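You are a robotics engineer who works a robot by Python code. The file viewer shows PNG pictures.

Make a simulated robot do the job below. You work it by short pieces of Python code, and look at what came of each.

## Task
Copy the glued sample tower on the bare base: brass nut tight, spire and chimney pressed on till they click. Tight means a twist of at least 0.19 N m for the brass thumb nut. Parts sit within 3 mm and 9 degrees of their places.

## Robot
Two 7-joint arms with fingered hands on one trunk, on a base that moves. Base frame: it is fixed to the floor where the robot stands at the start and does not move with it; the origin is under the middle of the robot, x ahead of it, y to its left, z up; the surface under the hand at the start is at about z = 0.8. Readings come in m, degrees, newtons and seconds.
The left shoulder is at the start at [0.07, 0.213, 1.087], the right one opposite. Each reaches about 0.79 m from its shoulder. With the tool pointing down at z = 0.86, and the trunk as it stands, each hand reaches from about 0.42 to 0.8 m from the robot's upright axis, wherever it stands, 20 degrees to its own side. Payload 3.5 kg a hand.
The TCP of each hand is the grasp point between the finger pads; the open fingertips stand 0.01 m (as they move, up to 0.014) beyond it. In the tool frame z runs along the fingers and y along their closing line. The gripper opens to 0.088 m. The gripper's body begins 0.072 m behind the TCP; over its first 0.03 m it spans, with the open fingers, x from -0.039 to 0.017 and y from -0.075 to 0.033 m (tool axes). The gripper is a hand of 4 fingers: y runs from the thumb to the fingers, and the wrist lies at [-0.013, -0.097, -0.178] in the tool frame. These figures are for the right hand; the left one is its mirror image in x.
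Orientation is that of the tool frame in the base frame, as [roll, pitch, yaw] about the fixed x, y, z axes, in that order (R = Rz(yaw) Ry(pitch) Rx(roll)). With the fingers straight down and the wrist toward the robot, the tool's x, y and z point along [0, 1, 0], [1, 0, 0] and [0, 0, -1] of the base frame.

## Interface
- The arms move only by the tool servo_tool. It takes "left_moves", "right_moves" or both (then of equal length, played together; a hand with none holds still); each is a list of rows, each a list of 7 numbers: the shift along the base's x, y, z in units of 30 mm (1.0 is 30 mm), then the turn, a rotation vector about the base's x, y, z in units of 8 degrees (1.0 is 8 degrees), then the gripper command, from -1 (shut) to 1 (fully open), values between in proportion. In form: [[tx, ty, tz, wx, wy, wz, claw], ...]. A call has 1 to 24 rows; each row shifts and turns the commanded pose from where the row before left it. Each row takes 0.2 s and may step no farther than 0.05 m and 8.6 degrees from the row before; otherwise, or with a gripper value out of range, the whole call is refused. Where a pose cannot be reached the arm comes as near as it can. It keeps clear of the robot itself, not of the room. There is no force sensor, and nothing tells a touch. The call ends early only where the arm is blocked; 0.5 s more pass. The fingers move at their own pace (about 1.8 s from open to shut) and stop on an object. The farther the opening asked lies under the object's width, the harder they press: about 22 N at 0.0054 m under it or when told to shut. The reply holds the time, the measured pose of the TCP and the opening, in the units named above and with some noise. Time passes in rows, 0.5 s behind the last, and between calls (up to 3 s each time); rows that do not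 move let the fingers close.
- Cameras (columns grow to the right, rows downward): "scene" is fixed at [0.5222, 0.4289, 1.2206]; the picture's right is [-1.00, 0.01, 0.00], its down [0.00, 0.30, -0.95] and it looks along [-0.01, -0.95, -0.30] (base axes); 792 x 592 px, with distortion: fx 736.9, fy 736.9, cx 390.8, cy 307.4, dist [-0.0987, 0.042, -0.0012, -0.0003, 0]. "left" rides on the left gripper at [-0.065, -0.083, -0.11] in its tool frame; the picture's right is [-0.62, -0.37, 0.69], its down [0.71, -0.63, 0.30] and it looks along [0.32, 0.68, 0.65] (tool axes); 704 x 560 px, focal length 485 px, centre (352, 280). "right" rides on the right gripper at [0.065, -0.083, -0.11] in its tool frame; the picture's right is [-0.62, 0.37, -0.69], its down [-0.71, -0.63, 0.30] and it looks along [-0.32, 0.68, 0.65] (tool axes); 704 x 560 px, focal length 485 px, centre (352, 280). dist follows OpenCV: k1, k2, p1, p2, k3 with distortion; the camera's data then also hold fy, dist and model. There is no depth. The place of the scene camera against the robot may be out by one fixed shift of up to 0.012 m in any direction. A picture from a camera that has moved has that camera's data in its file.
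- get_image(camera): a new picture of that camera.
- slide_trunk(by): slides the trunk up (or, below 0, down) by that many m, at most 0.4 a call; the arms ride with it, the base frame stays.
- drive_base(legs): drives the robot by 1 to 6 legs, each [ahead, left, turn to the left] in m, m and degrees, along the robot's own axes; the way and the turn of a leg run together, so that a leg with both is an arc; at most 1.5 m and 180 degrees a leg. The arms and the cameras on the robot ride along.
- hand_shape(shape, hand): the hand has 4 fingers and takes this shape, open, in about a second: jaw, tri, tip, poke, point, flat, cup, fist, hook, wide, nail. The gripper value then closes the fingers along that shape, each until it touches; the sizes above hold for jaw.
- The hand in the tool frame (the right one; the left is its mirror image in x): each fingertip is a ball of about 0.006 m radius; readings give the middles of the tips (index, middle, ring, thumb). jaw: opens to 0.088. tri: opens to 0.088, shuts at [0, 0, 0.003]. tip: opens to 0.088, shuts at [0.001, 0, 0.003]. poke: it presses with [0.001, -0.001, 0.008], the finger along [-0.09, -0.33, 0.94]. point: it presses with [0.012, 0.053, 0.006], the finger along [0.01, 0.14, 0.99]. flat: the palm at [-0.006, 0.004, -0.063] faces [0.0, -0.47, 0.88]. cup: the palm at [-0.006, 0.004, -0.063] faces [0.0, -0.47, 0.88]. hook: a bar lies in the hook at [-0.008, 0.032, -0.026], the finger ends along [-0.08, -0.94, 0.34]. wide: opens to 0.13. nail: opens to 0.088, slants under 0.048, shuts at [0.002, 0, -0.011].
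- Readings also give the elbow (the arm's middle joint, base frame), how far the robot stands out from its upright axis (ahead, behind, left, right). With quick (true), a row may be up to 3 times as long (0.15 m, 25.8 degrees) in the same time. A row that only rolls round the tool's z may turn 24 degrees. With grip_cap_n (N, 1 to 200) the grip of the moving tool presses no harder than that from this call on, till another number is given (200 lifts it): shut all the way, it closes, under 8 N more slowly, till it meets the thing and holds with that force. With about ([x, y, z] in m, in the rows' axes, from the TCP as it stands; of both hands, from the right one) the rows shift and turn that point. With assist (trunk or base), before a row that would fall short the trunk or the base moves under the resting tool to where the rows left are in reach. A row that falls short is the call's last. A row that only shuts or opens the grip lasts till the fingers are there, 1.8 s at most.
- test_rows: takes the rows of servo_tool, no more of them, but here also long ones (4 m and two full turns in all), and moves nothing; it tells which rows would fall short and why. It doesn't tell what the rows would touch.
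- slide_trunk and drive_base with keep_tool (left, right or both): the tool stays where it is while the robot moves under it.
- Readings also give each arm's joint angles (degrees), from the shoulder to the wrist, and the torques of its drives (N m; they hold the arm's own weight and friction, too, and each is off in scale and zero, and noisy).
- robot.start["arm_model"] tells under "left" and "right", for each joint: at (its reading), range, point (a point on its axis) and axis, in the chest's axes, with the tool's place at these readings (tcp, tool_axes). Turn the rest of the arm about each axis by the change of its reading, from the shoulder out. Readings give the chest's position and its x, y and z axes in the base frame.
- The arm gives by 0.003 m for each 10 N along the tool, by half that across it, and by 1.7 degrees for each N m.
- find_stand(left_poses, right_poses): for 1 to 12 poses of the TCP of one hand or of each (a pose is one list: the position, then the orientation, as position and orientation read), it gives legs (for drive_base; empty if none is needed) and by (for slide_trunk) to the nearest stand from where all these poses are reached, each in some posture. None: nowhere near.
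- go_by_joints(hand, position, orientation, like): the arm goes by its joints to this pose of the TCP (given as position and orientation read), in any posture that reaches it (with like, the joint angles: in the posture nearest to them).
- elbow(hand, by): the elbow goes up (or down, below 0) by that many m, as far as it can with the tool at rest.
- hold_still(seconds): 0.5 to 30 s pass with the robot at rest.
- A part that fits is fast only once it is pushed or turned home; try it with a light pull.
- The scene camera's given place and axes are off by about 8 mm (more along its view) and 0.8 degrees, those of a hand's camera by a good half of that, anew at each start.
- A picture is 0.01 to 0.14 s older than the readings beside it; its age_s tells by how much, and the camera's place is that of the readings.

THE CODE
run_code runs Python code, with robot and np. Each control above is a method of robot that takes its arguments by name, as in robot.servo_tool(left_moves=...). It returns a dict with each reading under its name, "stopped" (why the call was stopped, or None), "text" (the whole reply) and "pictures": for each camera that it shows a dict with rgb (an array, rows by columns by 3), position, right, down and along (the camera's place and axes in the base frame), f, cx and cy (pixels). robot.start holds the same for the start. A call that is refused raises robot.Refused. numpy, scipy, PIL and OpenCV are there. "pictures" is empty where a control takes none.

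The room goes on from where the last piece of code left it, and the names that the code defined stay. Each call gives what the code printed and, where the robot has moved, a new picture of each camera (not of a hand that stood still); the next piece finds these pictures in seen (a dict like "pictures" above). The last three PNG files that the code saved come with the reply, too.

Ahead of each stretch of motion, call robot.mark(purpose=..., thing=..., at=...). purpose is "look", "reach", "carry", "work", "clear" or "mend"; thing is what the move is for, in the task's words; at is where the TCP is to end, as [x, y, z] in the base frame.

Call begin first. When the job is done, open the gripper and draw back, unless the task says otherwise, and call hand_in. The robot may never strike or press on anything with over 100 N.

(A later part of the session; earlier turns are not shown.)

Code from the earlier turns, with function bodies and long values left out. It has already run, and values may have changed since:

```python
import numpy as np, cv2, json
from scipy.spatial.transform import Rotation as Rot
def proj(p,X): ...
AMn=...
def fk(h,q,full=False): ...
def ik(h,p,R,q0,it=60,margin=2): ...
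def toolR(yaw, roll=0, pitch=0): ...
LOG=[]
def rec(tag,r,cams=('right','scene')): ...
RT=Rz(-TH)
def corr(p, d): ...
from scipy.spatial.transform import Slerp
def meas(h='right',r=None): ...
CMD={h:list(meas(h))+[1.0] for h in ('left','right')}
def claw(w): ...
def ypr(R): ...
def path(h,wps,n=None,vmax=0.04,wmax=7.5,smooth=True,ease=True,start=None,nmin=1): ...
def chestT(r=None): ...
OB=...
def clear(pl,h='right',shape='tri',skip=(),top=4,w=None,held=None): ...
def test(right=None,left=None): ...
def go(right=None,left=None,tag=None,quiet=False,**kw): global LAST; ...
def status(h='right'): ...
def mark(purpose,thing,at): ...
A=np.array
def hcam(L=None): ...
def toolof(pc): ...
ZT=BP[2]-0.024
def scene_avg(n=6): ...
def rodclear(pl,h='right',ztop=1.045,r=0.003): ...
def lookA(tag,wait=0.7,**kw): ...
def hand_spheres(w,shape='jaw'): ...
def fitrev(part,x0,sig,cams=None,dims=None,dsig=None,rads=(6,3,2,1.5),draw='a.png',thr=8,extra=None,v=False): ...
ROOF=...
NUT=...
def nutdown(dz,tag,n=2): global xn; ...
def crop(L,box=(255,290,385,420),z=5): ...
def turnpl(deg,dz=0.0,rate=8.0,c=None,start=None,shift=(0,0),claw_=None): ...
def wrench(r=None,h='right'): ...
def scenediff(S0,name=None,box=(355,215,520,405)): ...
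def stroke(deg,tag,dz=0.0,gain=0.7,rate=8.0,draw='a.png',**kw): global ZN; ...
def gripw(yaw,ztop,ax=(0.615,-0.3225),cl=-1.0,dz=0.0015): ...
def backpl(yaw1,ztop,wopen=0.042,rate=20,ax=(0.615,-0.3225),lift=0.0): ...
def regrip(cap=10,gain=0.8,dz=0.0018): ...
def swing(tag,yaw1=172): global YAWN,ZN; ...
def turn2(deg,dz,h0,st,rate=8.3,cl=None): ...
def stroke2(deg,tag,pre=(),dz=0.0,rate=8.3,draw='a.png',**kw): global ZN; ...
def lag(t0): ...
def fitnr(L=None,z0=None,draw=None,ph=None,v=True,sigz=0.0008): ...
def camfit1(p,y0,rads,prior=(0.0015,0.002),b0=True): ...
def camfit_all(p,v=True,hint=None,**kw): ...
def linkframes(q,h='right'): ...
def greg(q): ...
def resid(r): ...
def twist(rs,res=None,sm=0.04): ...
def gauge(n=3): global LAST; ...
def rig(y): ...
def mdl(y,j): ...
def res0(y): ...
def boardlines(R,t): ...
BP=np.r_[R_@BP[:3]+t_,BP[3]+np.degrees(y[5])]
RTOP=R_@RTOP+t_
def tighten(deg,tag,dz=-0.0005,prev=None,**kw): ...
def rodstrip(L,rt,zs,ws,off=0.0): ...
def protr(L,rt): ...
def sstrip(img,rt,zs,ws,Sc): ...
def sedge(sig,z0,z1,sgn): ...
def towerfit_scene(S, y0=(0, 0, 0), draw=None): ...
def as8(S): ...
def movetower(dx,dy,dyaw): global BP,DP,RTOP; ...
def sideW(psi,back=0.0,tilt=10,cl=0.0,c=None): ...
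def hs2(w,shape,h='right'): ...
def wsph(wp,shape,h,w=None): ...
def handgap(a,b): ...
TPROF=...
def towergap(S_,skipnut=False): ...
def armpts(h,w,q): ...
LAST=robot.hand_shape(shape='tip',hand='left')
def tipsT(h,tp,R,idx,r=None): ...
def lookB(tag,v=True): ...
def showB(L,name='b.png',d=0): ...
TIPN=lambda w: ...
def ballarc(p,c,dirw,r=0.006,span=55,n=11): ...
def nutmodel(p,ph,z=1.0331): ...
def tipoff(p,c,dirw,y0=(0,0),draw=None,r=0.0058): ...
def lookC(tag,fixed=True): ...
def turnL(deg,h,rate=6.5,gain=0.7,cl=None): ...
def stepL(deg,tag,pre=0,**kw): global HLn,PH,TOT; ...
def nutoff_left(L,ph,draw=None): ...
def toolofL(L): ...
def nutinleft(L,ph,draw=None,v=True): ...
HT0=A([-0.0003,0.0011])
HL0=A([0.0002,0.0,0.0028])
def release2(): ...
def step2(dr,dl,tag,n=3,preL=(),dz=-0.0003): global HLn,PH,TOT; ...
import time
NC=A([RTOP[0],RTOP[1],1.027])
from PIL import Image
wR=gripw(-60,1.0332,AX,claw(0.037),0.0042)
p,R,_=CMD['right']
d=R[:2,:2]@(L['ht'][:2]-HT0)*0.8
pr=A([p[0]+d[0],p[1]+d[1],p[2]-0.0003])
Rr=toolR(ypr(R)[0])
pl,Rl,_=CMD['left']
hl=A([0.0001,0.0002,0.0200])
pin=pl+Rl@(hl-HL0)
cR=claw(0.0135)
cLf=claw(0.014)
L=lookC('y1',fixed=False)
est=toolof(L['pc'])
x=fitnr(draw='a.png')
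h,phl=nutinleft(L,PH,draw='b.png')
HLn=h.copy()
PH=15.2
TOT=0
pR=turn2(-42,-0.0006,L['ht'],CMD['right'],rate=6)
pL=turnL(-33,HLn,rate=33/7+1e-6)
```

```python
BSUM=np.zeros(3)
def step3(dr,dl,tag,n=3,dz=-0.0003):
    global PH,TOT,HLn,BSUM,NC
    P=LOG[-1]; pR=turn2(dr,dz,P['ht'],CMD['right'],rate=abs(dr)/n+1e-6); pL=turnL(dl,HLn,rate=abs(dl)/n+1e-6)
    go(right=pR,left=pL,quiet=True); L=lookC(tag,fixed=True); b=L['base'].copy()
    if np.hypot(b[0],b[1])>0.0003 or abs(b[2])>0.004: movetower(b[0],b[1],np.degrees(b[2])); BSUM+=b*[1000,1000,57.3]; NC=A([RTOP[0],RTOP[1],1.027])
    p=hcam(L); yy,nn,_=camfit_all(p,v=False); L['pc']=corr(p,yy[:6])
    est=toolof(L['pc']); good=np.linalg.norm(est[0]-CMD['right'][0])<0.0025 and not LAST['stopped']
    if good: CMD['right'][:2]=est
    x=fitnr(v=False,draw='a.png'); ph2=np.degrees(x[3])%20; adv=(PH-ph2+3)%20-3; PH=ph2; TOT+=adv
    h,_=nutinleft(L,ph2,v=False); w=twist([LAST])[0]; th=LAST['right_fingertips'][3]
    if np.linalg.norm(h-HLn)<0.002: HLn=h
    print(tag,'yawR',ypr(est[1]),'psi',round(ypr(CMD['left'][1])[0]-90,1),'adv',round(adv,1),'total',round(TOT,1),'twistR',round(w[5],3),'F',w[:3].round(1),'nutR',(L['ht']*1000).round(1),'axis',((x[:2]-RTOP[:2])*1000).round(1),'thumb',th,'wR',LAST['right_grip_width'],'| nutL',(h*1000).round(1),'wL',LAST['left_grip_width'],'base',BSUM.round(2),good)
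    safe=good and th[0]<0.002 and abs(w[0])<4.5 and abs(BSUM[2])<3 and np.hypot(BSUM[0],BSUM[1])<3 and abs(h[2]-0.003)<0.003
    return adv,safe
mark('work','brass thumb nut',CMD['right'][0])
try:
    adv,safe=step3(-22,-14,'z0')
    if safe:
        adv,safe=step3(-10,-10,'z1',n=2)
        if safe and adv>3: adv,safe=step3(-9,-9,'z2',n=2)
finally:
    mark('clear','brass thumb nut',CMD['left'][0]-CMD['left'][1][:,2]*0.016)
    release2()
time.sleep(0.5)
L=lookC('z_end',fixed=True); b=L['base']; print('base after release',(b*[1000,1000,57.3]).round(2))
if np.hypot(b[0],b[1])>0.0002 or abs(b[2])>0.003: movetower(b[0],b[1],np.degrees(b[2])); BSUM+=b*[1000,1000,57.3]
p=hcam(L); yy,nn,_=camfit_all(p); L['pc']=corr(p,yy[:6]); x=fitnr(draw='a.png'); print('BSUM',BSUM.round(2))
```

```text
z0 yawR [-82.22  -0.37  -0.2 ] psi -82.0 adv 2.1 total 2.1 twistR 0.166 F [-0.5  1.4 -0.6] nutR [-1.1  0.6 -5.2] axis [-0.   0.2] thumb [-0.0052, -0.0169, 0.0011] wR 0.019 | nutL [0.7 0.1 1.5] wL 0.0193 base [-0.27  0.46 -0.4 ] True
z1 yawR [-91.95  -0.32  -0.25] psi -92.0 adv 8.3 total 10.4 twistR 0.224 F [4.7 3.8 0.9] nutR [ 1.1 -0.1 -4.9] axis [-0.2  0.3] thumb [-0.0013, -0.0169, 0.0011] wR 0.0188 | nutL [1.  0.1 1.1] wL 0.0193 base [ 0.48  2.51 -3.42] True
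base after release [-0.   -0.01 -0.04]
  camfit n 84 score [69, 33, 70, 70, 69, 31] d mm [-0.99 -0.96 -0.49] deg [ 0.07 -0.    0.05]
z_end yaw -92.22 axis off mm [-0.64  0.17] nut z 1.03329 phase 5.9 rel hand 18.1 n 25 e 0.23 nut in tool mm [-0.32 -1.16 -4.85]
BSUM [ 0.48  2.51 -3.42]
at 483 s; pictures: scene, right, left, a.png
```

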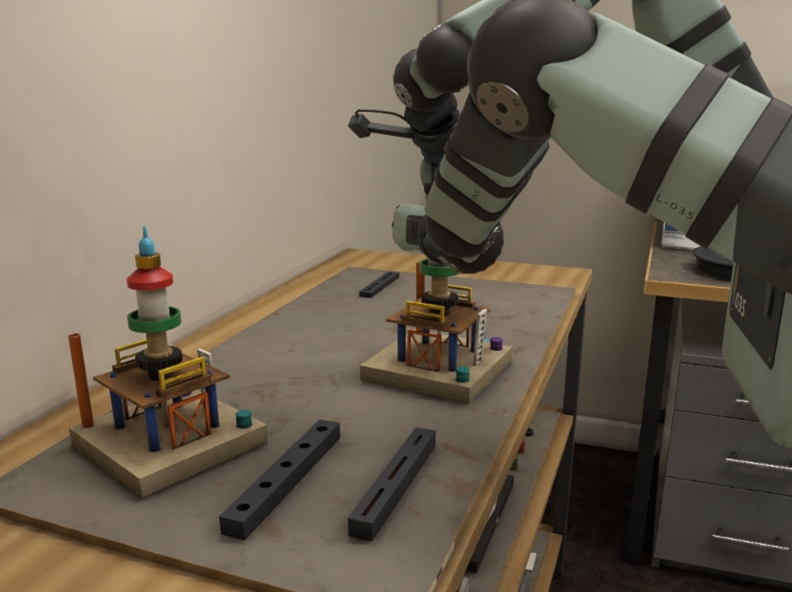

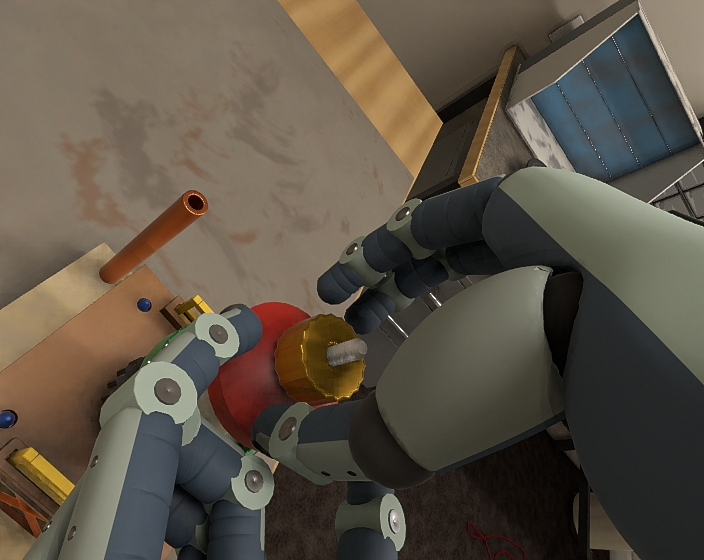

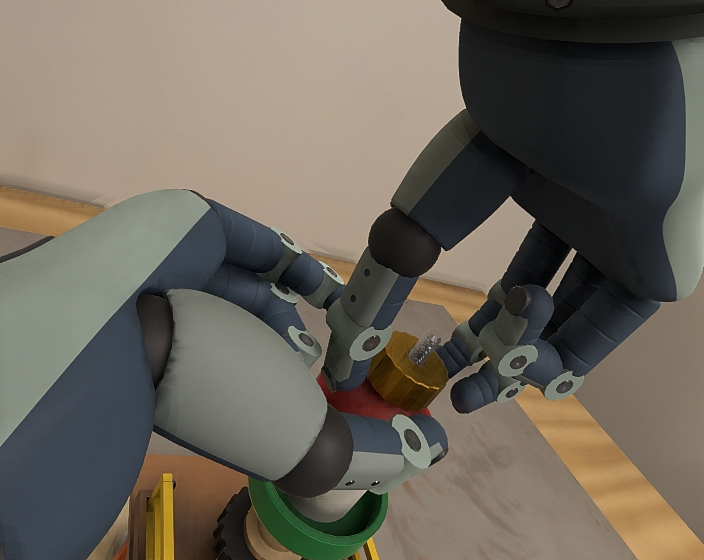

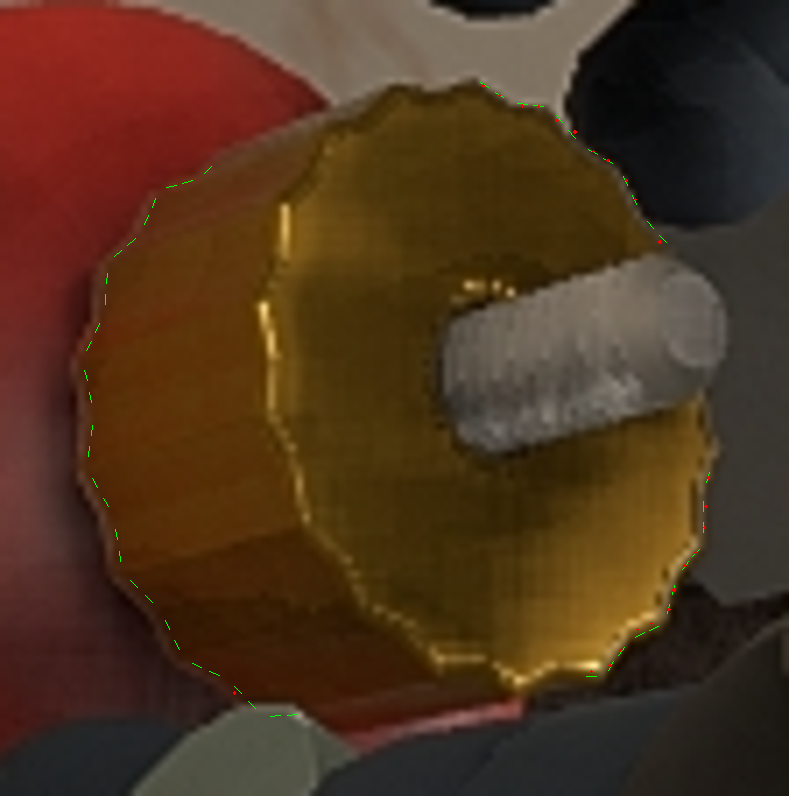

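```python
CMD['right'][:2]=toolof(L['pc'])
NC=A([RTOP[0],RTOP[1],1.027])
S0=scene_avg(8); BASE0=towerfit_scene(as8(S0)); print(BASE0*[1000,1000,57.3],BP,RTOP)
last=None
for Lg in LOG:
    r=Lg['r']
    if 'left_position' not in r: continue
    p,R=meas('left',r)
    if last is None or np.linalg.norm(p-last)>0.03:
        print(Lg['tag'],p.round(3),ypr(R),r['left_joint angles'],r['left_grip_width'],(RT@r['left_elbow']).round(3)); last=p
print({k:np.round(v,3).tolist() for k,v in OB.items() if not k[-1].isdigit() or k.endswith('0')})
print(TPROF)
```

```text
[-0.394   1.6769 -0.0723] [ 0.6145 -0.3248  0.8341 -7.3926] [ 0.6145 -0.3248  1.0442]
start [0.446 0.079 1.09 ] [21.   0.1  0.1] [154.1, -9.0, 67.4, 89.7, 62.9, -26.9, 9.8] 0.0877 [0.139 0.201 1.338]
stand1 [ 0.546 -0.168  1.09 ] [-0.   0.2  0.2] [154.1, -9.1, 67.3, 89.5, 62.9, -27.0, 9.7] 0.0877 [0.306 0.058 1.34 ]
v1 [0.595 0.224 1.271] [ -0.1   0.1 -45. ] [157.4, 67.0, 78.7, 115.0, 69.4, 15.4, -44.4] 0.0877 [0.23  0.395 1.216]
stand2 [0.556 0.068 1.272] [  9.7  -0.1 -45. ] [157.3, 67.0, 78.6, 115.0, 69.2, 15.5, -44.2] 0.0877 [0.163 0.172 1.215]
stand3 [0.562 0.285 1.27 ] [  9.7  -0.3 -45. ] [157.3, 67.0, 78.6, 115.0, 69.2, 15.5, -44.2] 0.0877 [0.173 0.388 1.214]
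s0 [ 0.594 -0.284  1.034] [ 23.8 -79.9  -0.1] [118.2, -13.0, 73.2, 105.7, 42.9, 60.7, 67.6] 0.0499 [0.422 0.07  1.212]
s1 [ 0.611 -0.32   1.027] [ 23.8 -79.9  -0.1] [114.2, -18.0, 73.0, 95.2, 36.6, 58.5, 58.8] 0.0457 [0.427 0.048 1.19 ]
{'rod': [0.615, -0.325, 0.003, 1.045], 'sample': [0.842, -0.013, 0.03, 1.07], 'sampledeck': [0.842, -0.013, 0.075, 0.93], 'samplechim': [0.93, 0.0, 0.02, 0.93], 'teal': [0.561, -0.256, 0.009, 0.848], 'purple': [0.545, -0.379, 0.009, 0.848], 'spire': [0.575, -0.426, 0.008, 0.84], 'pin': [0.668, -0.4, 0.004, 0.843], 'postC': [0.648, -0.368, 0.006, 0.901], 'postB': [0.657, -0.292, 0.006, 0.901], 'postD': [0.572, -0.358, 0.006, 0.901], 'chimney': [0.667, -0.4, 0.006, 0.944], 'postA': [0.582, -0.282, 0.006, 0.901], 'brR_0': [0.63, -0.378, 0.003, 0.884], 'brL_0': [0.643, -0.277, 0.003, 0.884], 'lad_0': [0.556, -0.327, 0.003, 0.909], 'deck_0_0': [0.562, -0.365, 0.009, 0.903], 'deck_1_0': [0.577, -0.367, 0.009, 0.903], 'deck_2_0': [0.593, -0.369, 0.009, 0.903], 'deck_3_0': [0.609, -0.371, 0.009, 0.903], 'deck_4_0': [0.624, -0.373, 0.009, 0.903], 'deck_5_0': [0.64, -0.375, 0.009, 0.903], 'deck_6_0': [0.655, -0.377, 0.009, 0.903], 'hub': [0.615, -0.325, 0.014, 0.912], 'railR_0': [0.633, -0.375, 0.003, 0.922], 'railR_10': [0.584, -0.369, 0.003, 0.922], 'railL_0': [0.645, -0.282, 0.003, 0.922], 'railL_10': [0.595, -0.275, 0.003, 0.922], 'gearT': [0.615, -0.325, 0.025, 0.922], 'spoolT': [0.615, -0.325, 0.015, 0.956], 'dishT': [0.615, -0.325, 0.028, 0.968], 'lantT': [0.615, -0.325, 0.016, 1.001], 'roofT': [0.615, -0.325, 0.024, 1.009], 'roofU': [0.615, -0.325, 0.012, 1.021]}
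[[0.     1.0442]
 [0.003  1.0442]
 [0.003  1.0331]
 [0.013  1.0331]
 [0.013  1.021 ]
 [0.0105 1.021 ]
 [0.024  1.0085]
 [0.024  1.    ]
 [0.016  1.    ]
 [0.016  0.972 ]
 [0.029  0.972 ]
 [0.029  0.93  ]
 [0.     0.93  ]]
at 483 s; pictures: none, as the robot has not moved
```

```python
pl0,Rl0,cl0=CMD['left']
Rpark=toolR(9.7,-0.3,-45); 
Rmid=Slerp([0,1],Rot.from_matrix([Rl0,Rpark]))(0.45).as_matrix()
wl=[[pl0-Rl0[:,2]*0.05,Rl0,cl0],[A([0.585,-0.13,1.13]),Slerp([0,1],Rot.from_matrix([Rl0,Rmid]))(0.45).as_matrix(),cl0],[A([0.56,0.03,1.24]),Rmid,cl0]]
pL=path('left',wl,vmax=0.042)
print(len(pL),ypr(Rmid))
SP=A([0.5744,-0.4253])
pr0,Rr0,cr0=CMD['right']
YS=-10
Rs_=toolR(YS)
hov=A([SP[0],SP[1],0.872])-Rs_@A([0,0.001,0])
wr=[[pr0+A([0,0,0.042]),Rr0,cr0],[A([0.60,-0.385,1.075]),toolR(-68),cr0],[A([0.578,-0.445,1.02]),toolR(-32),cr0],[A([0.574,-0.44,0.94]),toolR(YS),claw(0.036)],[hov,Rs_,claw(0.036)]]
pR=path('right',wr,vmax=0.035)
pR=[[pr0,Rr0,cr0]]*1+pR
print(len(pR))
n=max(len(pR),len(pL))
for i in range(n):
    a=pR[min(i,len(pR)-1)]; b=pL[min(i,len(pL)-1)]
    sa=wsph(a,'tri','right'); sb=wsph(b,'tip','left')
    print(i,a[0].round(3),ypr(a[1])[0],b[0].round(3),'hands',handgap(sa,sb)[0],'towerR',towergap(sa),'towerL',towergap(sb)[0])
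clear(pR,top=8); rodclear(pR)
test(right=pR,left=pL)
cp,cR_=chestT(); q=np.array(LAST['left_joint angles'])
for p,R,c in pL: q,e=ik('left',cR_.T@(p-cp),cR_.T@R,q)
pts=fk('left',q,True)[2]; print(q.round(),e,'elbow',cR_@pts[3]+cp,'wrist',cR_@pts[5]+cp)
```

```text
11 [ -6.07 -43.07 -24.94]
17
0 [ 0.614 -0.326  1.028] -92.22 [ 0.616 -0.289  1.034] hands 13.9 towerR (np.float64(4.0), 36) towerL 23.3
1 [ 0.614 -0.326  1.045] -92.22 [ 0.613 -0.252  1.048] hands 34.1 towerR (np.float64(7.2), 36) towerL 56.6
2 [ 0.612 -0.333  1.065] -90.61 [ 0.607 -0.218  1.068] hands 69.2 towerR (np.float64(15.4), 36) towerL 93.4
3 [ 0.609 -0.347  1.072] -83.54 [ 0.599 -0.185  1.091] hands 91.5 towerR (np.float64(19.0), 36) towerL 132.3
4 [ 0.605 -0.364  1.073] -76.46 [ 0.591 -0.153  1.114] hands 104.5 towerR (np.float64(25.9), 36) towerL 172.5
5 [ 0.601 -0.38   1.072] -69.38 [ 0.584 -0.12   1.137] hands 130.6 towerR (np.float64(38.0), 36) towerL 212.0
6 [ 0.597 -0.394  1.066] -62.31 [ 0.578 -0.086  1.16 ] hands 166.2 towerR (np.float64(46.1), 36) towerL 251.2
7 [ 0.592 -0.406  1.055] -55.23 [ 0.573 -0.053  1.183] hands 206.1 towerR (np.float64(55.1), 36) towerL 290.5
8 [ 0.588 -0.418  1.045] -48.16 [ 0.568 -0.02   1.206] hands 250.0 towerR (np.float64(64.4), 36) towerL 329.9
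9 [ 0.584 -0.43   1.034] -41.08 [0.563 0.013 1.229] hands 299.8 towerR (np.float64(74.6), 36) towerL 369.5
10 [ 0.58  -0.439  1.021] -34.0 [0.56 0.03 1.24] hands 333.5 towerR (np.float64(85.0), 36) towerL 389.3
11 [ 0.577 -0.443  1.001] -26.93 [0.56 0.03 1.24] hands 347.7 towerR (np.float64(90.7), 36) towerL 389.3
12 [ 0.576 -0.442  0.976] -19.85 [0.56 0.03 1.24] hands 361.9 towerR (np.float64(84.7), 0) towerL 389.3
13 [ 0.575 -0.44   0.949] -12.77 [0.56 0.03 1.24] hands 378.3 towerR (np.float64(78.3), 50) towerL 389.3
14 [ 0.574 -0.435  0.92 ] -10.0 [0.56 0.03 1.24] hands 390.3 towerR (np.float64(69.4), 50) towerL 389.3
15 [ 0.574 -0.429  0.888] -10.0 [0.56 0.03 1.24] hands 399.9 towerR (np.float64(60.4), 50) towerL 389.3
16 [ 0.573 -0.425  0.872] -10.0 [0.56 0.03 1.24] hands 405.5 towerR (np.float64(57.0), 50) towerL 389.3
n 17 ik 30.8 q [168.  93.  23. 133.  82.  27. -32.] clear mm: [('roofU', 5, 1, 28), ('roofT', 9, 1, 28), ('rod', 11, 3, 28), ('lantT', 18, 1, 28), ('spire', 26, 17, 0), ('purple', 32, 17, 28), ('deck', 33, 17, 34), ('railR', 39, 17, 8)]
rod clearance (forearm,hand): [(136, 13), (150, 13), (165, 13), (168, 17), (166, 24), (164, 36), (161, 48), (152, 61), (142, 75), (134, 86), (126, 93), (119, 90), (112, 88), (109, 92), (106, 92), (107, 86), (109, 82)] elbow [ 0.305 -0.584  1.078]
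every row is in reach
left fingertips at the last pose, as now bent (base frame): [[0.559, -0.177, 1.247], [0.53, -0.137, 1.261], [0.531, -0.122, 1.255], [0.508, -0.168, 1.231]]
right fingertips at the last pose, as now bent (base frame): [[0.408, -0.607, 0.87], [0.401, -0.621, 0.869], [0.367, -0.617, 0.92], [0.36, -0.588, 0.87]]
[168.  45.  56. 120.  32.  -6.  14.] 1.4322186501600258e-06 elbow [0.1887 0.3225 1.3019] wrist [0.4078 0.1383 1.3194]
at 483 s; pictures: scene
```

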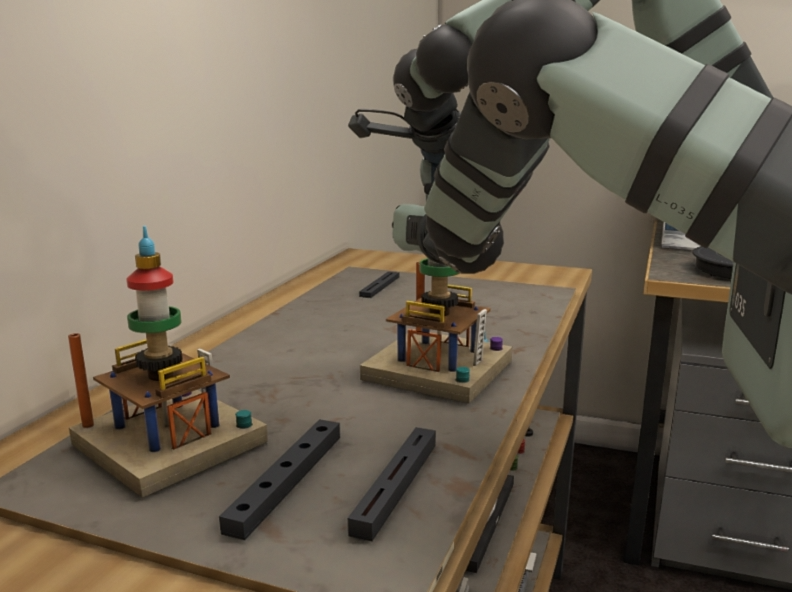

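```python
print(RT@LAST['chest position'], LAST['right_joint angles'])
last=None
for Lg in LOG:
    r=Lg['r']
    if 'right_position' not in r: continue
    p,R=meas('right',r)
    if p[2]<0.93 and p[1]<-0.36 and (last is None or np.linalg.norm(p-last)>0.03):
        print(Lg['tag'],p.round(3),ypr(R),r['right_joint angles'],(RT@r['right_elbow']).round(3),(RT@r['chest position']).round(3)); last=p
print([ (j['range']) for j in robot.start['arm_model']['right']['joints']] if 'joints' in robot.start['arm_model']['right'] else robot.start['arm_model']['right'].keys())
q=np.array(LAST['right_joint angles'])
for p,R,c in pR:
    q,e=ik('right',cR_.T@(p-cp),cR_.T@R,q); print(p.round(3),q.round(),round(e*1000,1))
```

```text
[ 0.128  -0.1007  1.0853] [153.3, -0.7, 14.9, 100.2, 70.6, -48.3, 58.8]
v2 [ 0.619 -0.478  0.862] [ 0.   0.4 -0.1] [128.0, 5.5, -44.4, 102.4, -45.1, 8.0, -14.0] [ 0.411 -0.339  1.25 ] [ 0.102 -0.079  1.087]
g_purple [ 0.715 -0.466  0.835] [9.9 0.1 0.3] [114.8, 11.6, -36.0, 71.0, -43.5, -3.4, -7.6] [ 0.438 -0.367  1.185] [ 0.103 -0.079  1.087]
h_purple [ 0.552 -0.385  0.864] [0.3 0.1 0.2] [134.5, -9.6, -41.6, 127.8, -46.2, 20.0, -16.8] [ 0.394 -0.264  1.274] [ 0.103 -0.079  1.087]
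a_teal [ 0.814 -0.366  0.857] [22.   0.1 -0.2] [98.6, 13.8, -16.6, 26.1, -40.3, -30.1, 0.1] [ 0.456 -0.371  1.102] [ 0.104 -0.079  1.087]
h_post1 [ 0.652 -0.363  0.912] [45.2  0.  -0.3] [136.8, 46.4, 23.3, 93.0, 16.8, -27.5, -78.2] [ 0.334 -0.499  1.222] [ 0.102 -0.081  1.086]
h_post3 [ 0.576 -0.363  0.91 ] [22.1 -0.2  0.1] [145.7, 64.9, 33.3, 120.0, 43.0, 1.2, -61.6] [ 0.269 -0.551  1.19 ] [ 0.102 -0.08   1.087]
i_chim [ 0.677 -0.391  0.927] [45.  -3.2 -0.9] [133.8, 48.3, 29.8, 85.8, 23.4, -29.8, -85.2] [ 0.336 -0.502  1.212] [ 0.102 -0.079  1.087]
h_br2 [ 0.615 -0.374  0.905] [84.1  1.  -3.5] [125.2, 49.1, 36.8, 78.6, 33.3, -58.2, -123.9] [ 0.351 -0.503  1.186] [ 0.102 -0.08   1.087]
h_deck [ 0.608 -0.694  0.861] [32.  29.9  0. ] [138.2, 83.7, 31.2, 76.4, 53.5, -47.1, -97.7] [ 0.325 -0.791  1.107] [ 0.121 -0.317  1.088]
g_deck [ 0.611 -0.695  0.83 ] [32.  29.9  0. ] [130.8, 82.6, 29.8, 76.2, 42.5, -48.2, -94.0] [ 0.331 -0.79   1.105] [ 0.121 -0.317  1.088]
h_railB [ 0.845 -0.722  0.874] [0.2 0.1 0. ] [106.6, 43.2, 36.5, 38.6, 28.8, -27.6, -59.4] [ 0.477 -0.663  1.126] [ 0.121 -0.316  1.089]
g_railB [ 0.845 -0.721  0.842] [ 0.4 -0.2  0.1] [102.5, 43.6, 37.3, 38.5, 25.5, -25.8, -58.3] [ 0.479 -0.663  1.114] [ 0.121 -0.316  1.089]
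d_rR [ 0.616 -0.369  0.923] [87.5  0.8 -7.4] [127.7, 48.3, 45.3, 106.0, 21.6, -31.9, -94.1] [ 0.435 -0.684  1.203] [ 0.12  -0.315  1.087]
h_railA [ 0.844 -0.644  0.865] [-0.1  0.   0.5] [111.7, 41.4, 36.9, 55.1, 31.7, -15.0, -51.3] [ 0.48  -0.654  1.15 ] [ 0.122 -0.315  1.086]
h_gear [ 0.873 -0.501  0.858] [-42.6  29.6   0.3] [112.5, 38.8, 4.5, 54.1, 1.4, -10.7, 19.1] [ 0.48  -0.441  1.148] [ 0.127 -0.1    1.087]
g_gear [ 0.871 -0.501  0.822] [-47.8  29.4   0.3] [107.1, 37.2, 6.8, 53.2, 4.6, -6.0, 24.0] [ 0.49  -0.433  1.129] [ 0.128 -0.101  1.087]
h_lant [ 0.815 -0.426  0.879] [-21.8  30.1  -0.1] [114.9, 62.7, 47.3, 75.8, 27.1, -4.1, -28.4] [ 0.417 -0.52   1.132] [ 0.127 -0.1    1.086]
h_roof [ 0.748 -0.619  0.858] [-27.8   0.1   0.1] [117.4, 68.1, 46.7, 63.4, 47.3, 3.7, -55.7] [ 0.395 -0.541  1.133] [ 0.128 -0.1    1.09 ]
g_roof [ 0.746 -0.618  0.822] [-27.8   0.1  -0.6] [111.8, 68.4, 45.7, 64.4, 40.5, 4.8, -53.3] [ 0.397 -0.543  1.116] [ 0.128 -0.1    1.09 ]
dict_keys(['at', 'range', 'point', 'axis', 'slides', 'tcp', 'tool_axes'])
[ 0.614 -0.326  1.028] [153.  -0.  15. 100.  70. -48.  59.] 0.0
[ 0.614 -0.326  1.045] [154.  -2.  13.  98.  71. -50.  55.] 0.0
[ 0.612 -0.333  1.065] [157.  -2.  12.  97.  72. -51.  51.] 0.0
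[ 0.609 -0.347  1.072] [161.   1.  11. 102.  69. -46.  47.] 0.0
[ 0.605 -0.364  1.073] [165.   5.  11. 107.  65. -40.  43.] 0.0
[ 0.601 -0.38   1.072] [168.  13.  14. 111.  69. -32.  36.] 0.0
[ 0.597 -0.394  1.066] [168.  27.  24. 114.  81. -22.  29.] 0.1
[ 0.592 -0.406  1.055] [168.  33.  25. 117.  82. -16.  23.] 5.2
[ 0.588 -0.418  1.045] [168.  39.  26. 119.  82. -11.  17.] 13.7
[ 0.584 -0.43   1.034] [168.  44.  26. 120.  82.  -6.  10.] 22.4
[ 0.58  -0.439  1.021] [168.  50.  27. 122.  82.  -2.   2.] 29.2
[ 0.577 -0.443  1.001] [168.  58.  27. 124.  82.   3.  -5.] 30.8
[ 0.576 -0.442  0.976] [168.  66.  28. 126.  82.   7. -14.] 28.1
[ 0.575 -0.44   0.949] [168.  75.  29. 128.  82.  12. -24.] 24.6
[ 0.574 -0.435  0.92 ] [168.  82.  27. 130.  82.  17. -28.] 17.7
[ 0.574 -0.429  0.888] [168.  89.  25. 132.  82.  23. -30.] 8.7
[ 0.573 -0.425  0.872] [168.  93.  23. 133.  82.  27. -32.] 4.6
at 483 s; pictures: none, as the robot has not moved
```

```python
print(AMn['right']['rng'].T)
YS=-14; Rs_=toolR(YS)
hov=A([SP[0],SP[1],0.868])-Rs_@A([0,0.001,0])
wr=[[pr0+A([0,0,0.040]),Rr0,cr0],[A([0.603,-0.385,1.068]),toolR(-68),cr0],[A([0.582,-0.44,1.0]),toolR(-32),cr0],[A([0.576,-0.435,0.92]),toolR(YS),claw(0.036)],[hov,Rs_,claw(0.036)]]
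pR=[[pr0,Rr0,cr0]]+path('right',wr,vmax=0.035)
g=hov.copy(); g[2]=0.8215
pG=path('right',[[g,Rs_,claw(0.030)]],start=pR[-1],n=3)
clear(pR+pG,top=8); rodclear(pR+pG)
test(right=pR+pG)
print(hand_spheres(0.03,'tri')[-19:].round(3))
```

```text
[[ -66.  -23. -147.    2.  -84. -115. -172.]
 [ 170.  147.  147.  144.   84.  115.  172.]]
n 19 ik 18.6 q [164.  97.  17. 132.  76.  37. -34.] clear mm: [('floor', 1, 19, 28), ('roofU', 5, 1, 28), ('spire', 6, 19, 0), ('roofT', 9, 1, 28), ('rod', 11, 3, 28), ('purple', 17, 19, 34), ('lantT', 18, 1, 28), ('deck', 28, 19, 41)]
rod clearance (forearm,hand): [(136, 13), (150, 13), (163, 12), (164, 13), (160, 19), (157, 32), (151, 44), (144, 57), (135, 65), (127, 77), (119, 76), (111, 72), (106, 75), (105, 85), (107, 86), (110, 84), (111, 84), (111, 84), (111, 84)] elbow [ 0.298 -0.584  1.049]
every row is in reach
right fingertips at the last pose, as now bent (base frame): [[0.407, -0.609, 0.819], [0.399, -0.622, 0.818], [0.366, -0.615, 0.87], [0.361, -0.586, 0.82]]
[[ 0.008  0.022 -0.072  0.012]
 [ 0.008  0.007 -0.079  0.012]
 [ 0.008 -0.009 -0.086  0.012]
 [ 0.008 -0.024 -0.093  0.012]
 [ 0.008 -0.04  -0.1    0.012]
 [-0.01   0.022 -0.072  0.012]
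 [-0.01   0.007 -0.079  0.012]
 [-0.01  -0.009 -0.086  0.012]
 [-0.01  -0.024 -0.093  0.012]
 [-0.01  -0.04  -0.1    0.012]
 [-0.027  0.022 -0.072  0.012]
 [-0.027  0.007 -0.079  0.012]
 [-0.027 -0.009 -0.086  0.012]
 [-0.027 -0.024 -0.093  0.012]
 [-0.027 -0.04  -0.1    0.012]
 [-0.013 -0.052 -0.118  0.04 ]
 [-0.013 -0.097 -0.178  0.042]
 [ 0.07  -0.092 -0.12   0.024]
 [ 0.04  -0.075 -0.125  0.015]]
at 483 s; pictures: scene
```

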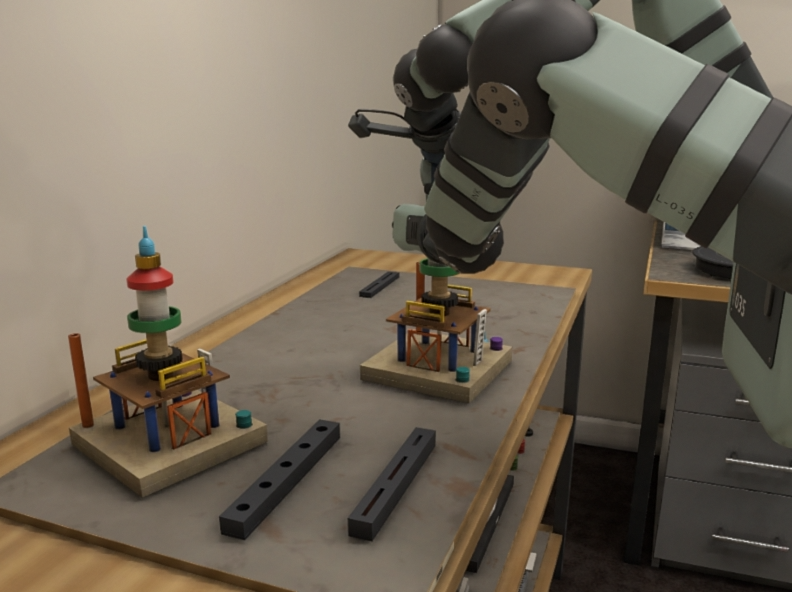

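```python
mark('clear','brass thumb nut',pR[3][0])
go(right=pR[:3],left=pL[:3],quiet=True) if False else None
mark('reach','spire',hov)
go(right=pR,left=pL)
status('left')
time.sleep(0.5)
L=rec('h_spire',LAST)
```

```text
t488.2 right at [ 0.5734 -0.4237  0.87  ] ypr [-14.2  -0.2   0.2] err mm [0.  1.3 2. ] deg [-0.15  0.24 -0.2 ] w 0.0368 
  q [146.2, 6.4, -41.6, 136.1, -24.9, 23.1, -11.5] tq [9.53, -4.05, -1.76, -2.08, -0.22, 0.27, 0.0] elb [ 0.415 -0.32   1.318] chest [ 0.1278 -0.0995  1.0862]
t488.2 left at [0.5602 0.0321 1.2409] ypr [ -6.2 -43.1 -25.1] err mm [0.2 2.1 0.9] deg [-0.04 -0.11 -0.02] w 0.0424 
  q [165.4, 46.9, 59.9, 119.8, 35.3, -6.0, 12.9] tq [7.03, -4.45, 3.98, -4.06, -0.77, 0.52, -0.07] elb [0.193 0.326 1.297] chest [ 0.1278 -0.0995  1.0862]
at 488 s; pictures: scene, right, left
```

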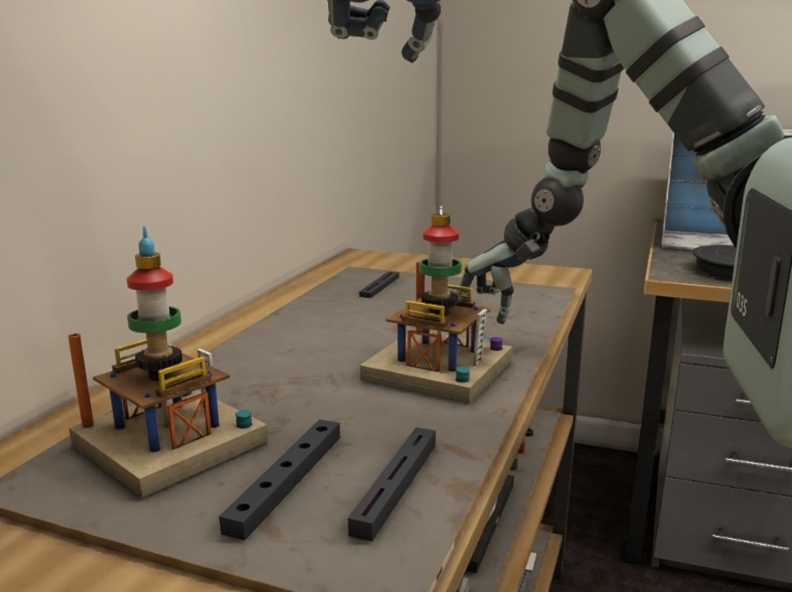

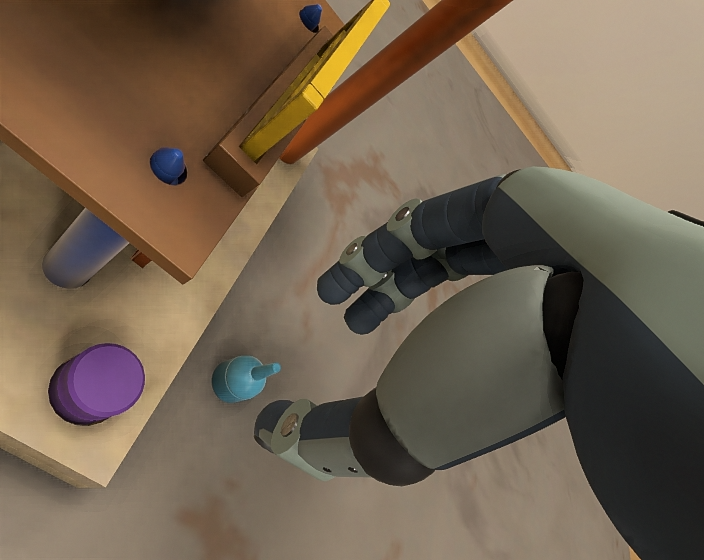

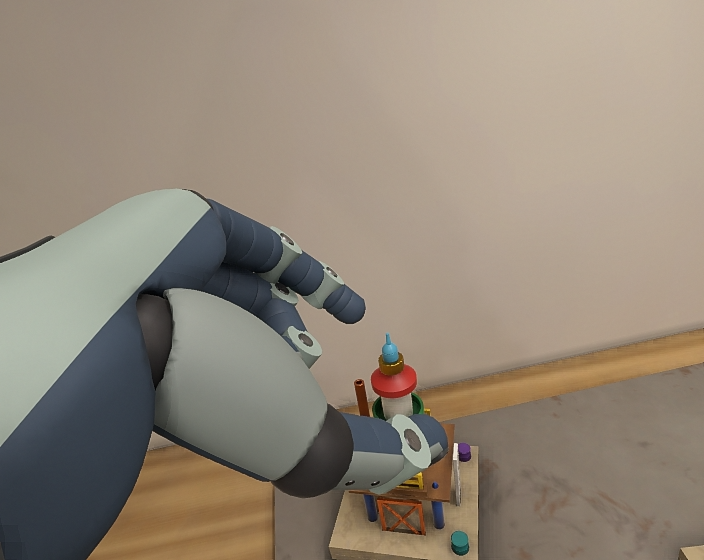

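```python
print(NUT, ROOF)
def avgpic(cam,n=6):
    ps=[robot.get_image(camera=cam)['pictures'][cam] for _ in range(n)]
    q=dict(ps[0]); q['rgb']=np.clip(np.mean([p['rgb'].astype(float) for p in ps],0),0,255).astype(np.uint8); return q
import cv2
def zoomimg(im,x0,y0,x1,y1,z): return cv2.resize(im[y0:y1,x0:x1],None,fx=z,fy=z,interpolation=cv2.INTER_CUBIC)
pr_=avgpic('right'); ps_=avgpic('scene',10); pl_=avgpic('left')
Image.fromarray(zoomimg(pr_['rgb'],195,335,300,420,9)).save('a.png')
Image.fromarray(np.hstack([zoomimg(ps_['rgb'],120,215,180,295,10),zoomimg(ps_['rgb'],410,180,470,260,10),zoomimg(pl_['rgb'],362,325,422,405,10)])).save('b.png')
```

```text
{'geo': <function <lambda> at 0x7fdb50f51300>, 'd': [0.01265, 0.0121, 0.00325], 'col': (<function <lambda> at 0x7fdb50f50fe0>, <function <lambda> at 0x7fdb50f505e0>)} {'geo': <function <lambda> at 0x7fdb511ab060>, 'd': [0.02397, 0.02, 0.009, 0.0079, 0.0035], 'col': (<function <lambda> at 0x7fdb511a87c0>, <function <lambda> at 0x7fdb511ab240>)}
at 488 s; pictures: a.png, b.png
```

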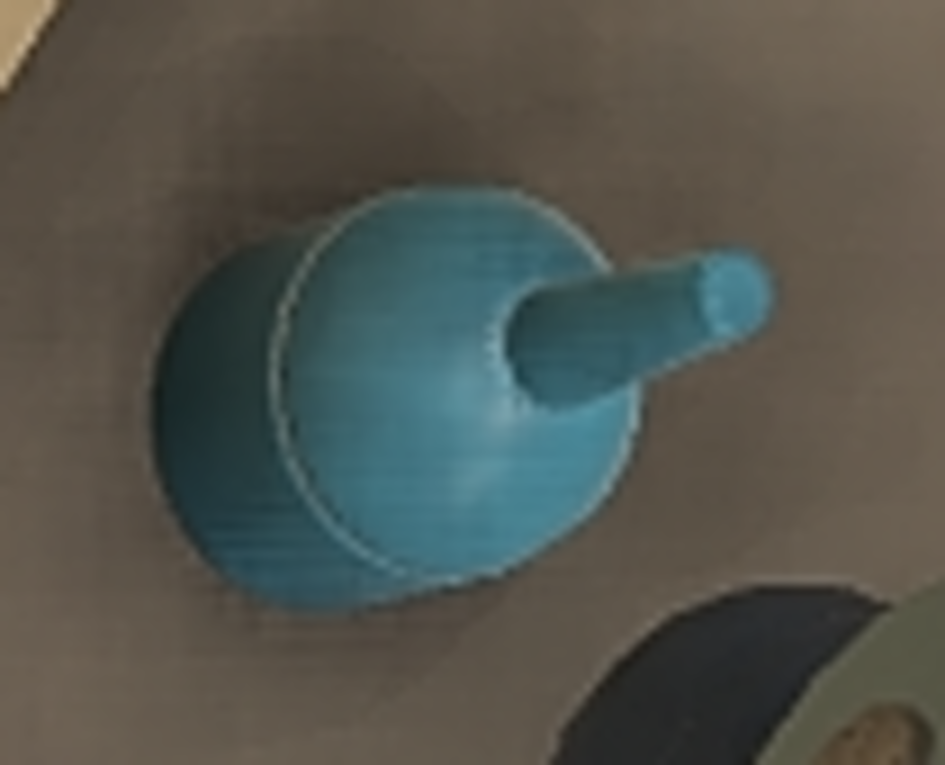

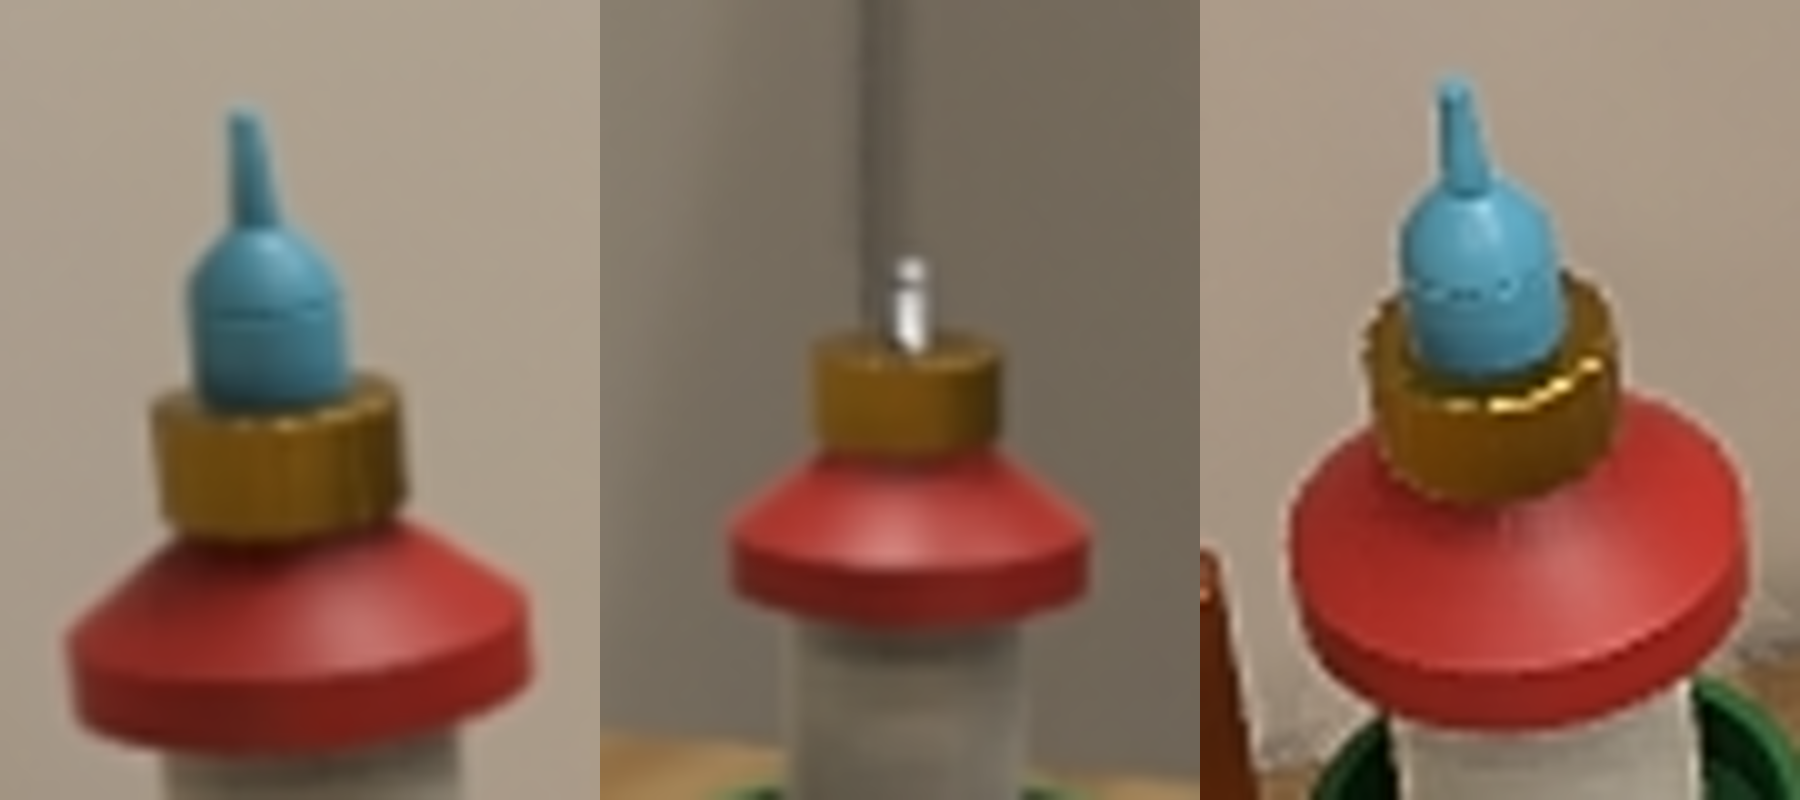

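```python
print(ROOF['geo'](ROOF['d'])); print(NUT['geo'](NUT['d']))
L=lookA('h_spire',wait=0)
```

```text
([[(0.009, 0), (0.02397, -0.0121), (0.02397, -0.02)]], [(0.0035, 0, 0, 360, 16), (0.02397, -0.0121, -60, 60, 30)])
([[(0.01215, 0), (0.01265, -0.0006), (0.01265, -0.0115), (0.01215, -0.0121)]], [(0.00325, 0, 0, 360, 20)])
  camfit n 110 score [99, 99, 100, 99, 99, 97] d mm [ 0.94 -0.82  0.41] deg [-0.11 -0.05 -0.11]
[h_spire] pose [ 0.5727 -0.4255  0.8682] [-14.11  -0.31   0.3 ] | est-cmd mm [-0.72 -0.49  0.23] deg [-0.22  0.37 -0.11] w 0.0368 q [146.   6. -42. 136. -25.  23. -12.]
at 488 s; pictures: none, as the robot has not moved
```

```python
def spgeo(d):
    r,h1,hd,r2,r3,H,bul=d
    t=np.linspace(0,1,6)[1:]
    dome=[(r2+(r-r2)*(1-s**bul),h1+hd*s) for s in t]
    return ([[(r-0.0003,0),(r,0.0003),(r,h1)]+dome,[(r2,h1+hd),(r3,H-0.0005),(r3*0.6,H)]],[(r,h1,-85,85,24)])
iscy=lambda a:(a[:,2].astype(float)>a[:,0]*1.12)&(a[:,1].astype(float)>a[:,0]*1.08)
iscy2=lambda a:(a[:,2].astype(float)>a[:,0]*1.35)&(a[:,1].astype(float)>a[:,0]*1.25)
SPI=dict(geo=spgeo,d=[0.008,0.010,0.0095,0.0025,0.0014,0.031,2.0],col=(lambda a,b:iscy(a)|iscy(b),lambda a,b:iscy2(a)^iscy2(b)))
L['pc']['rgb']=pr_['rgb']
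xs=fitrev(SPI,[SP[0],SP[1],ZT,0,0,0],[.003,.003,1e-5,1e-4,1e-4],cams=[L['pc']],dsig=[.001,.001,.002,.001,.001,.003,.5],rads=(8,4,2,1.5),thr=4,v=True)
S8=dict(S0); S8['rgb']=ps_['rgb']
print(proj(S8,A([[0.842,-0.013,1.035]])))
xsamp=fitrev(SPI,[0.842,-0.013,1.034,0,0,0],[.003,.003,.003,1e-4,1e-4],cams=[S8],dims=xs[6:],dsig=[.0001,.001,.002,.001,.001,.003,.5],rads=(2,2,2,2,1.5),thr=4,v=True,draw='b.png')
```

```text
fit [ 0.5748 -0.4272  0.8101 -0.     -0.      0.      0.008   0.0096  0.0092  0.0025  0.0019  0.0261  2.2935] 
 sd*1e3 [  0.04   0.05   0.01   0.1    0.1    0.1    0.03   0.09   0.68   0.54   0.09   0.23 226.83] n [88] rms 0.19
part [ 0.5748 -0.4272  0.8101] tilt [-0. -0.] TCP-part mm (along,left,up) [-2.44  1.09 58.1 ] off rod [ -39.74 -102.43 -234.1 ] [   8.03    9.56    9.17    2.48    1.94   26.13 2293.54]
[[144.6441 253.4015]]
fit [ 0.8405 -0.0153  1.033   0.      0.     -0.      0.0079  0.01    0.01   -0.0022 -0.0014  0.0299  2.4292] 
 sd*1e3 [  1.83   2.18   0.71   0.1    0.1    0.1    0.07   0.68   0.78   0.16   0.17   0.4  314.48] n [64] rms 0.18
part [ 0.8405 -0.0153  1.033 ] tilt [0. 0.] TCP-part mm (along,left,up) [-159.7  -463.2  -164.75] off rod [225.97 309.51 -11.25] [   7.87    9.96   10.     -2.19   -1.37   29.91 2429.25]
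at 488 s; pictures: a.png, b.png
```

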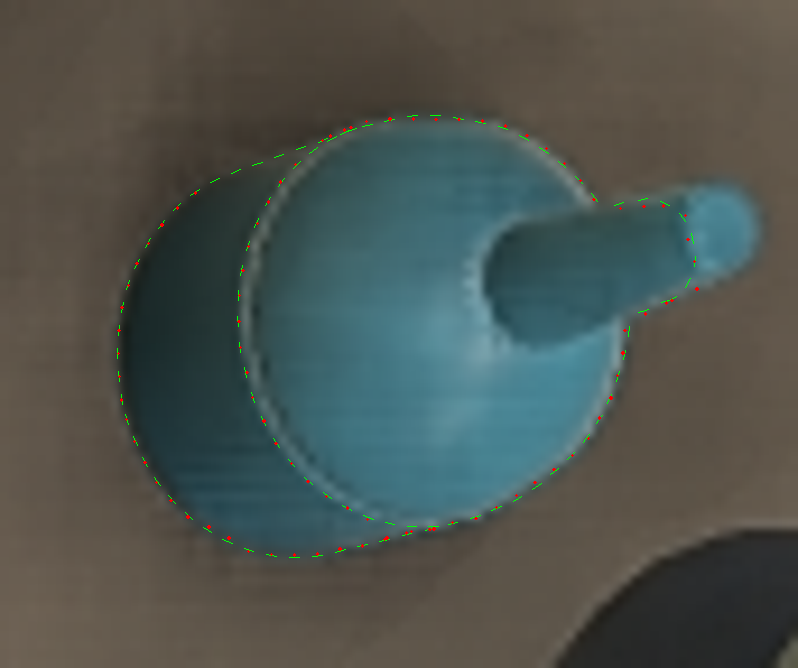

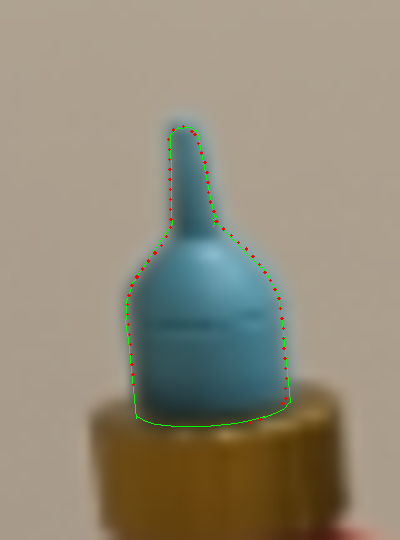

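```python
SPI['d']=[0.008,0.010,0.010,0.0024,0.0015,0.030,2.4]
SPI['col']=(lambda a,b:(iscy(a)^iscy(b)),lambda a,b:iscy2(a)^iscy2(b))
SPI['geo']=lambda d:(spgeo(d)[0],[])
xs=fitrev(SPI,xs[:6],[.003,.003,1e-5,1e-4,1e-4],cams=[L['pc']],rads=(3,2,1.5),thr=4,v=True)
Rs_=toolR(-14); g=A([xs[0],xs[1],ZT+0.011])-Rs_@A([0,0.001,0])
pG=path('right',[[g+A([0,0,0.02]),Rs_,claw(0.030)],[g,Rs_,claw(0.028)]],vmax=0.016)
pG+= [[g,Rs_,-1.0]]*3
print([p[0].round(4) for p in pG])
clear(pG,top=5,w=0.028)
mark('reach','spire',g)
go(right=pG,grip_cap_n=10)
L=lookA('g_spire',wait=0.3)
print(LAST['right_fingertips'])
xg=fitrev(SPI,xs[:6],[.002,.002,0.0003,0.02,0.02],cams=[L['pc']],rads=(4,3,2,1.5),thr=4,v=True)
```

```text
fit [ 0.5747 -0.4271  0.8101 -0.     -0.      0.    ] 
 sd*1e3 [0.03 0.03 0.01 0.1  0.1  0.1 ] n [70] rms 0.49
part [ 0.5747 -0.4271  0.8101] tilt [-0. -0.] TCP-part mm (along,left,up) [-2.35  1.06 58.1 ] off rod [ -39.82 -102.38 -234.1 ] 
[array([ 0.573 , -0.4259,  0.8604]), array([ 0.5735, -0.4266,  0.8447]), array([ 0.5738, -0.4269,  0.829 ]), array([ 0.5738, -0.4269,  0.8211]), array([ 0.5738, -0.4269,  0.8211]), array([ 0.5738, -0.4269,  0.8211]), array([ 0.5738, -0.4269,  0.8211])]
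n 7 ik 0.1 q [137.  13. -38. 133. -25.  31. -13.] clear mm: [('floor', 1, 4, 28), ('spire', 5, 2, 0), ('purple', 19, 4, 34), ('deck', 29, 5, 41), ('brR', 36, 4, 38)]
t491.1 right at [ 0.5752 -0.4256  0.8227] ypr [-14.2   0.   -0.3] err mm [1.5 1.3 1.6] deg [-0.07 -0.29 -0.2 ] w 0.0075 
  q [137.2, 12.1, -38.0, 133.5, -25.1, 31.5, -12.7] tq [9.08, -3.59, -1.23, -1.28, -0.16, 0.35, 0.03] elb [ 0.449 -0.341  1.28 ] chest [ 0.1277 -0.0993  1.0862]
  camfit n 71 score [57, 9, 55, 50, 9, 9] d mm [2.02 0.84 0.2 ] deg [-0.16 -0.19 -0.09]
[g_spire] pose [ 0.5739 -0.4272  0.8216] [-14.14   0.02   0.01] | est-cmd mm [ 0.1  -0.28  0.46] deg [ 0.02  0.01 -0.14] w 0.0075 q [137.  12. -38. 134. -25.  32. -13.]
[[0.0082, 0.0104, 0.004], [-0.008, 0.0085, 0.0032], [-0.0217, -0.0065, -0.0519], [0.0001, -0.0112, 0.0019]]
fit [ 0.5759 -0.4273  0.81    0.0054  0.0253  0.    ] 
 sd*1e3 [ 0.19  0.17  0.29 12.84 11.78  0.1 ] n [26] rms 0.13
part [ 0.5759 -0.4273  0.81  ] tilt [0.31 1.45] TCP-part mm (along,left,up) [-1.97 -0.42 11.61] off rod [ -38.68 -102.5  -234.25]
at 491 s; pictures: scene, right, a.png
```

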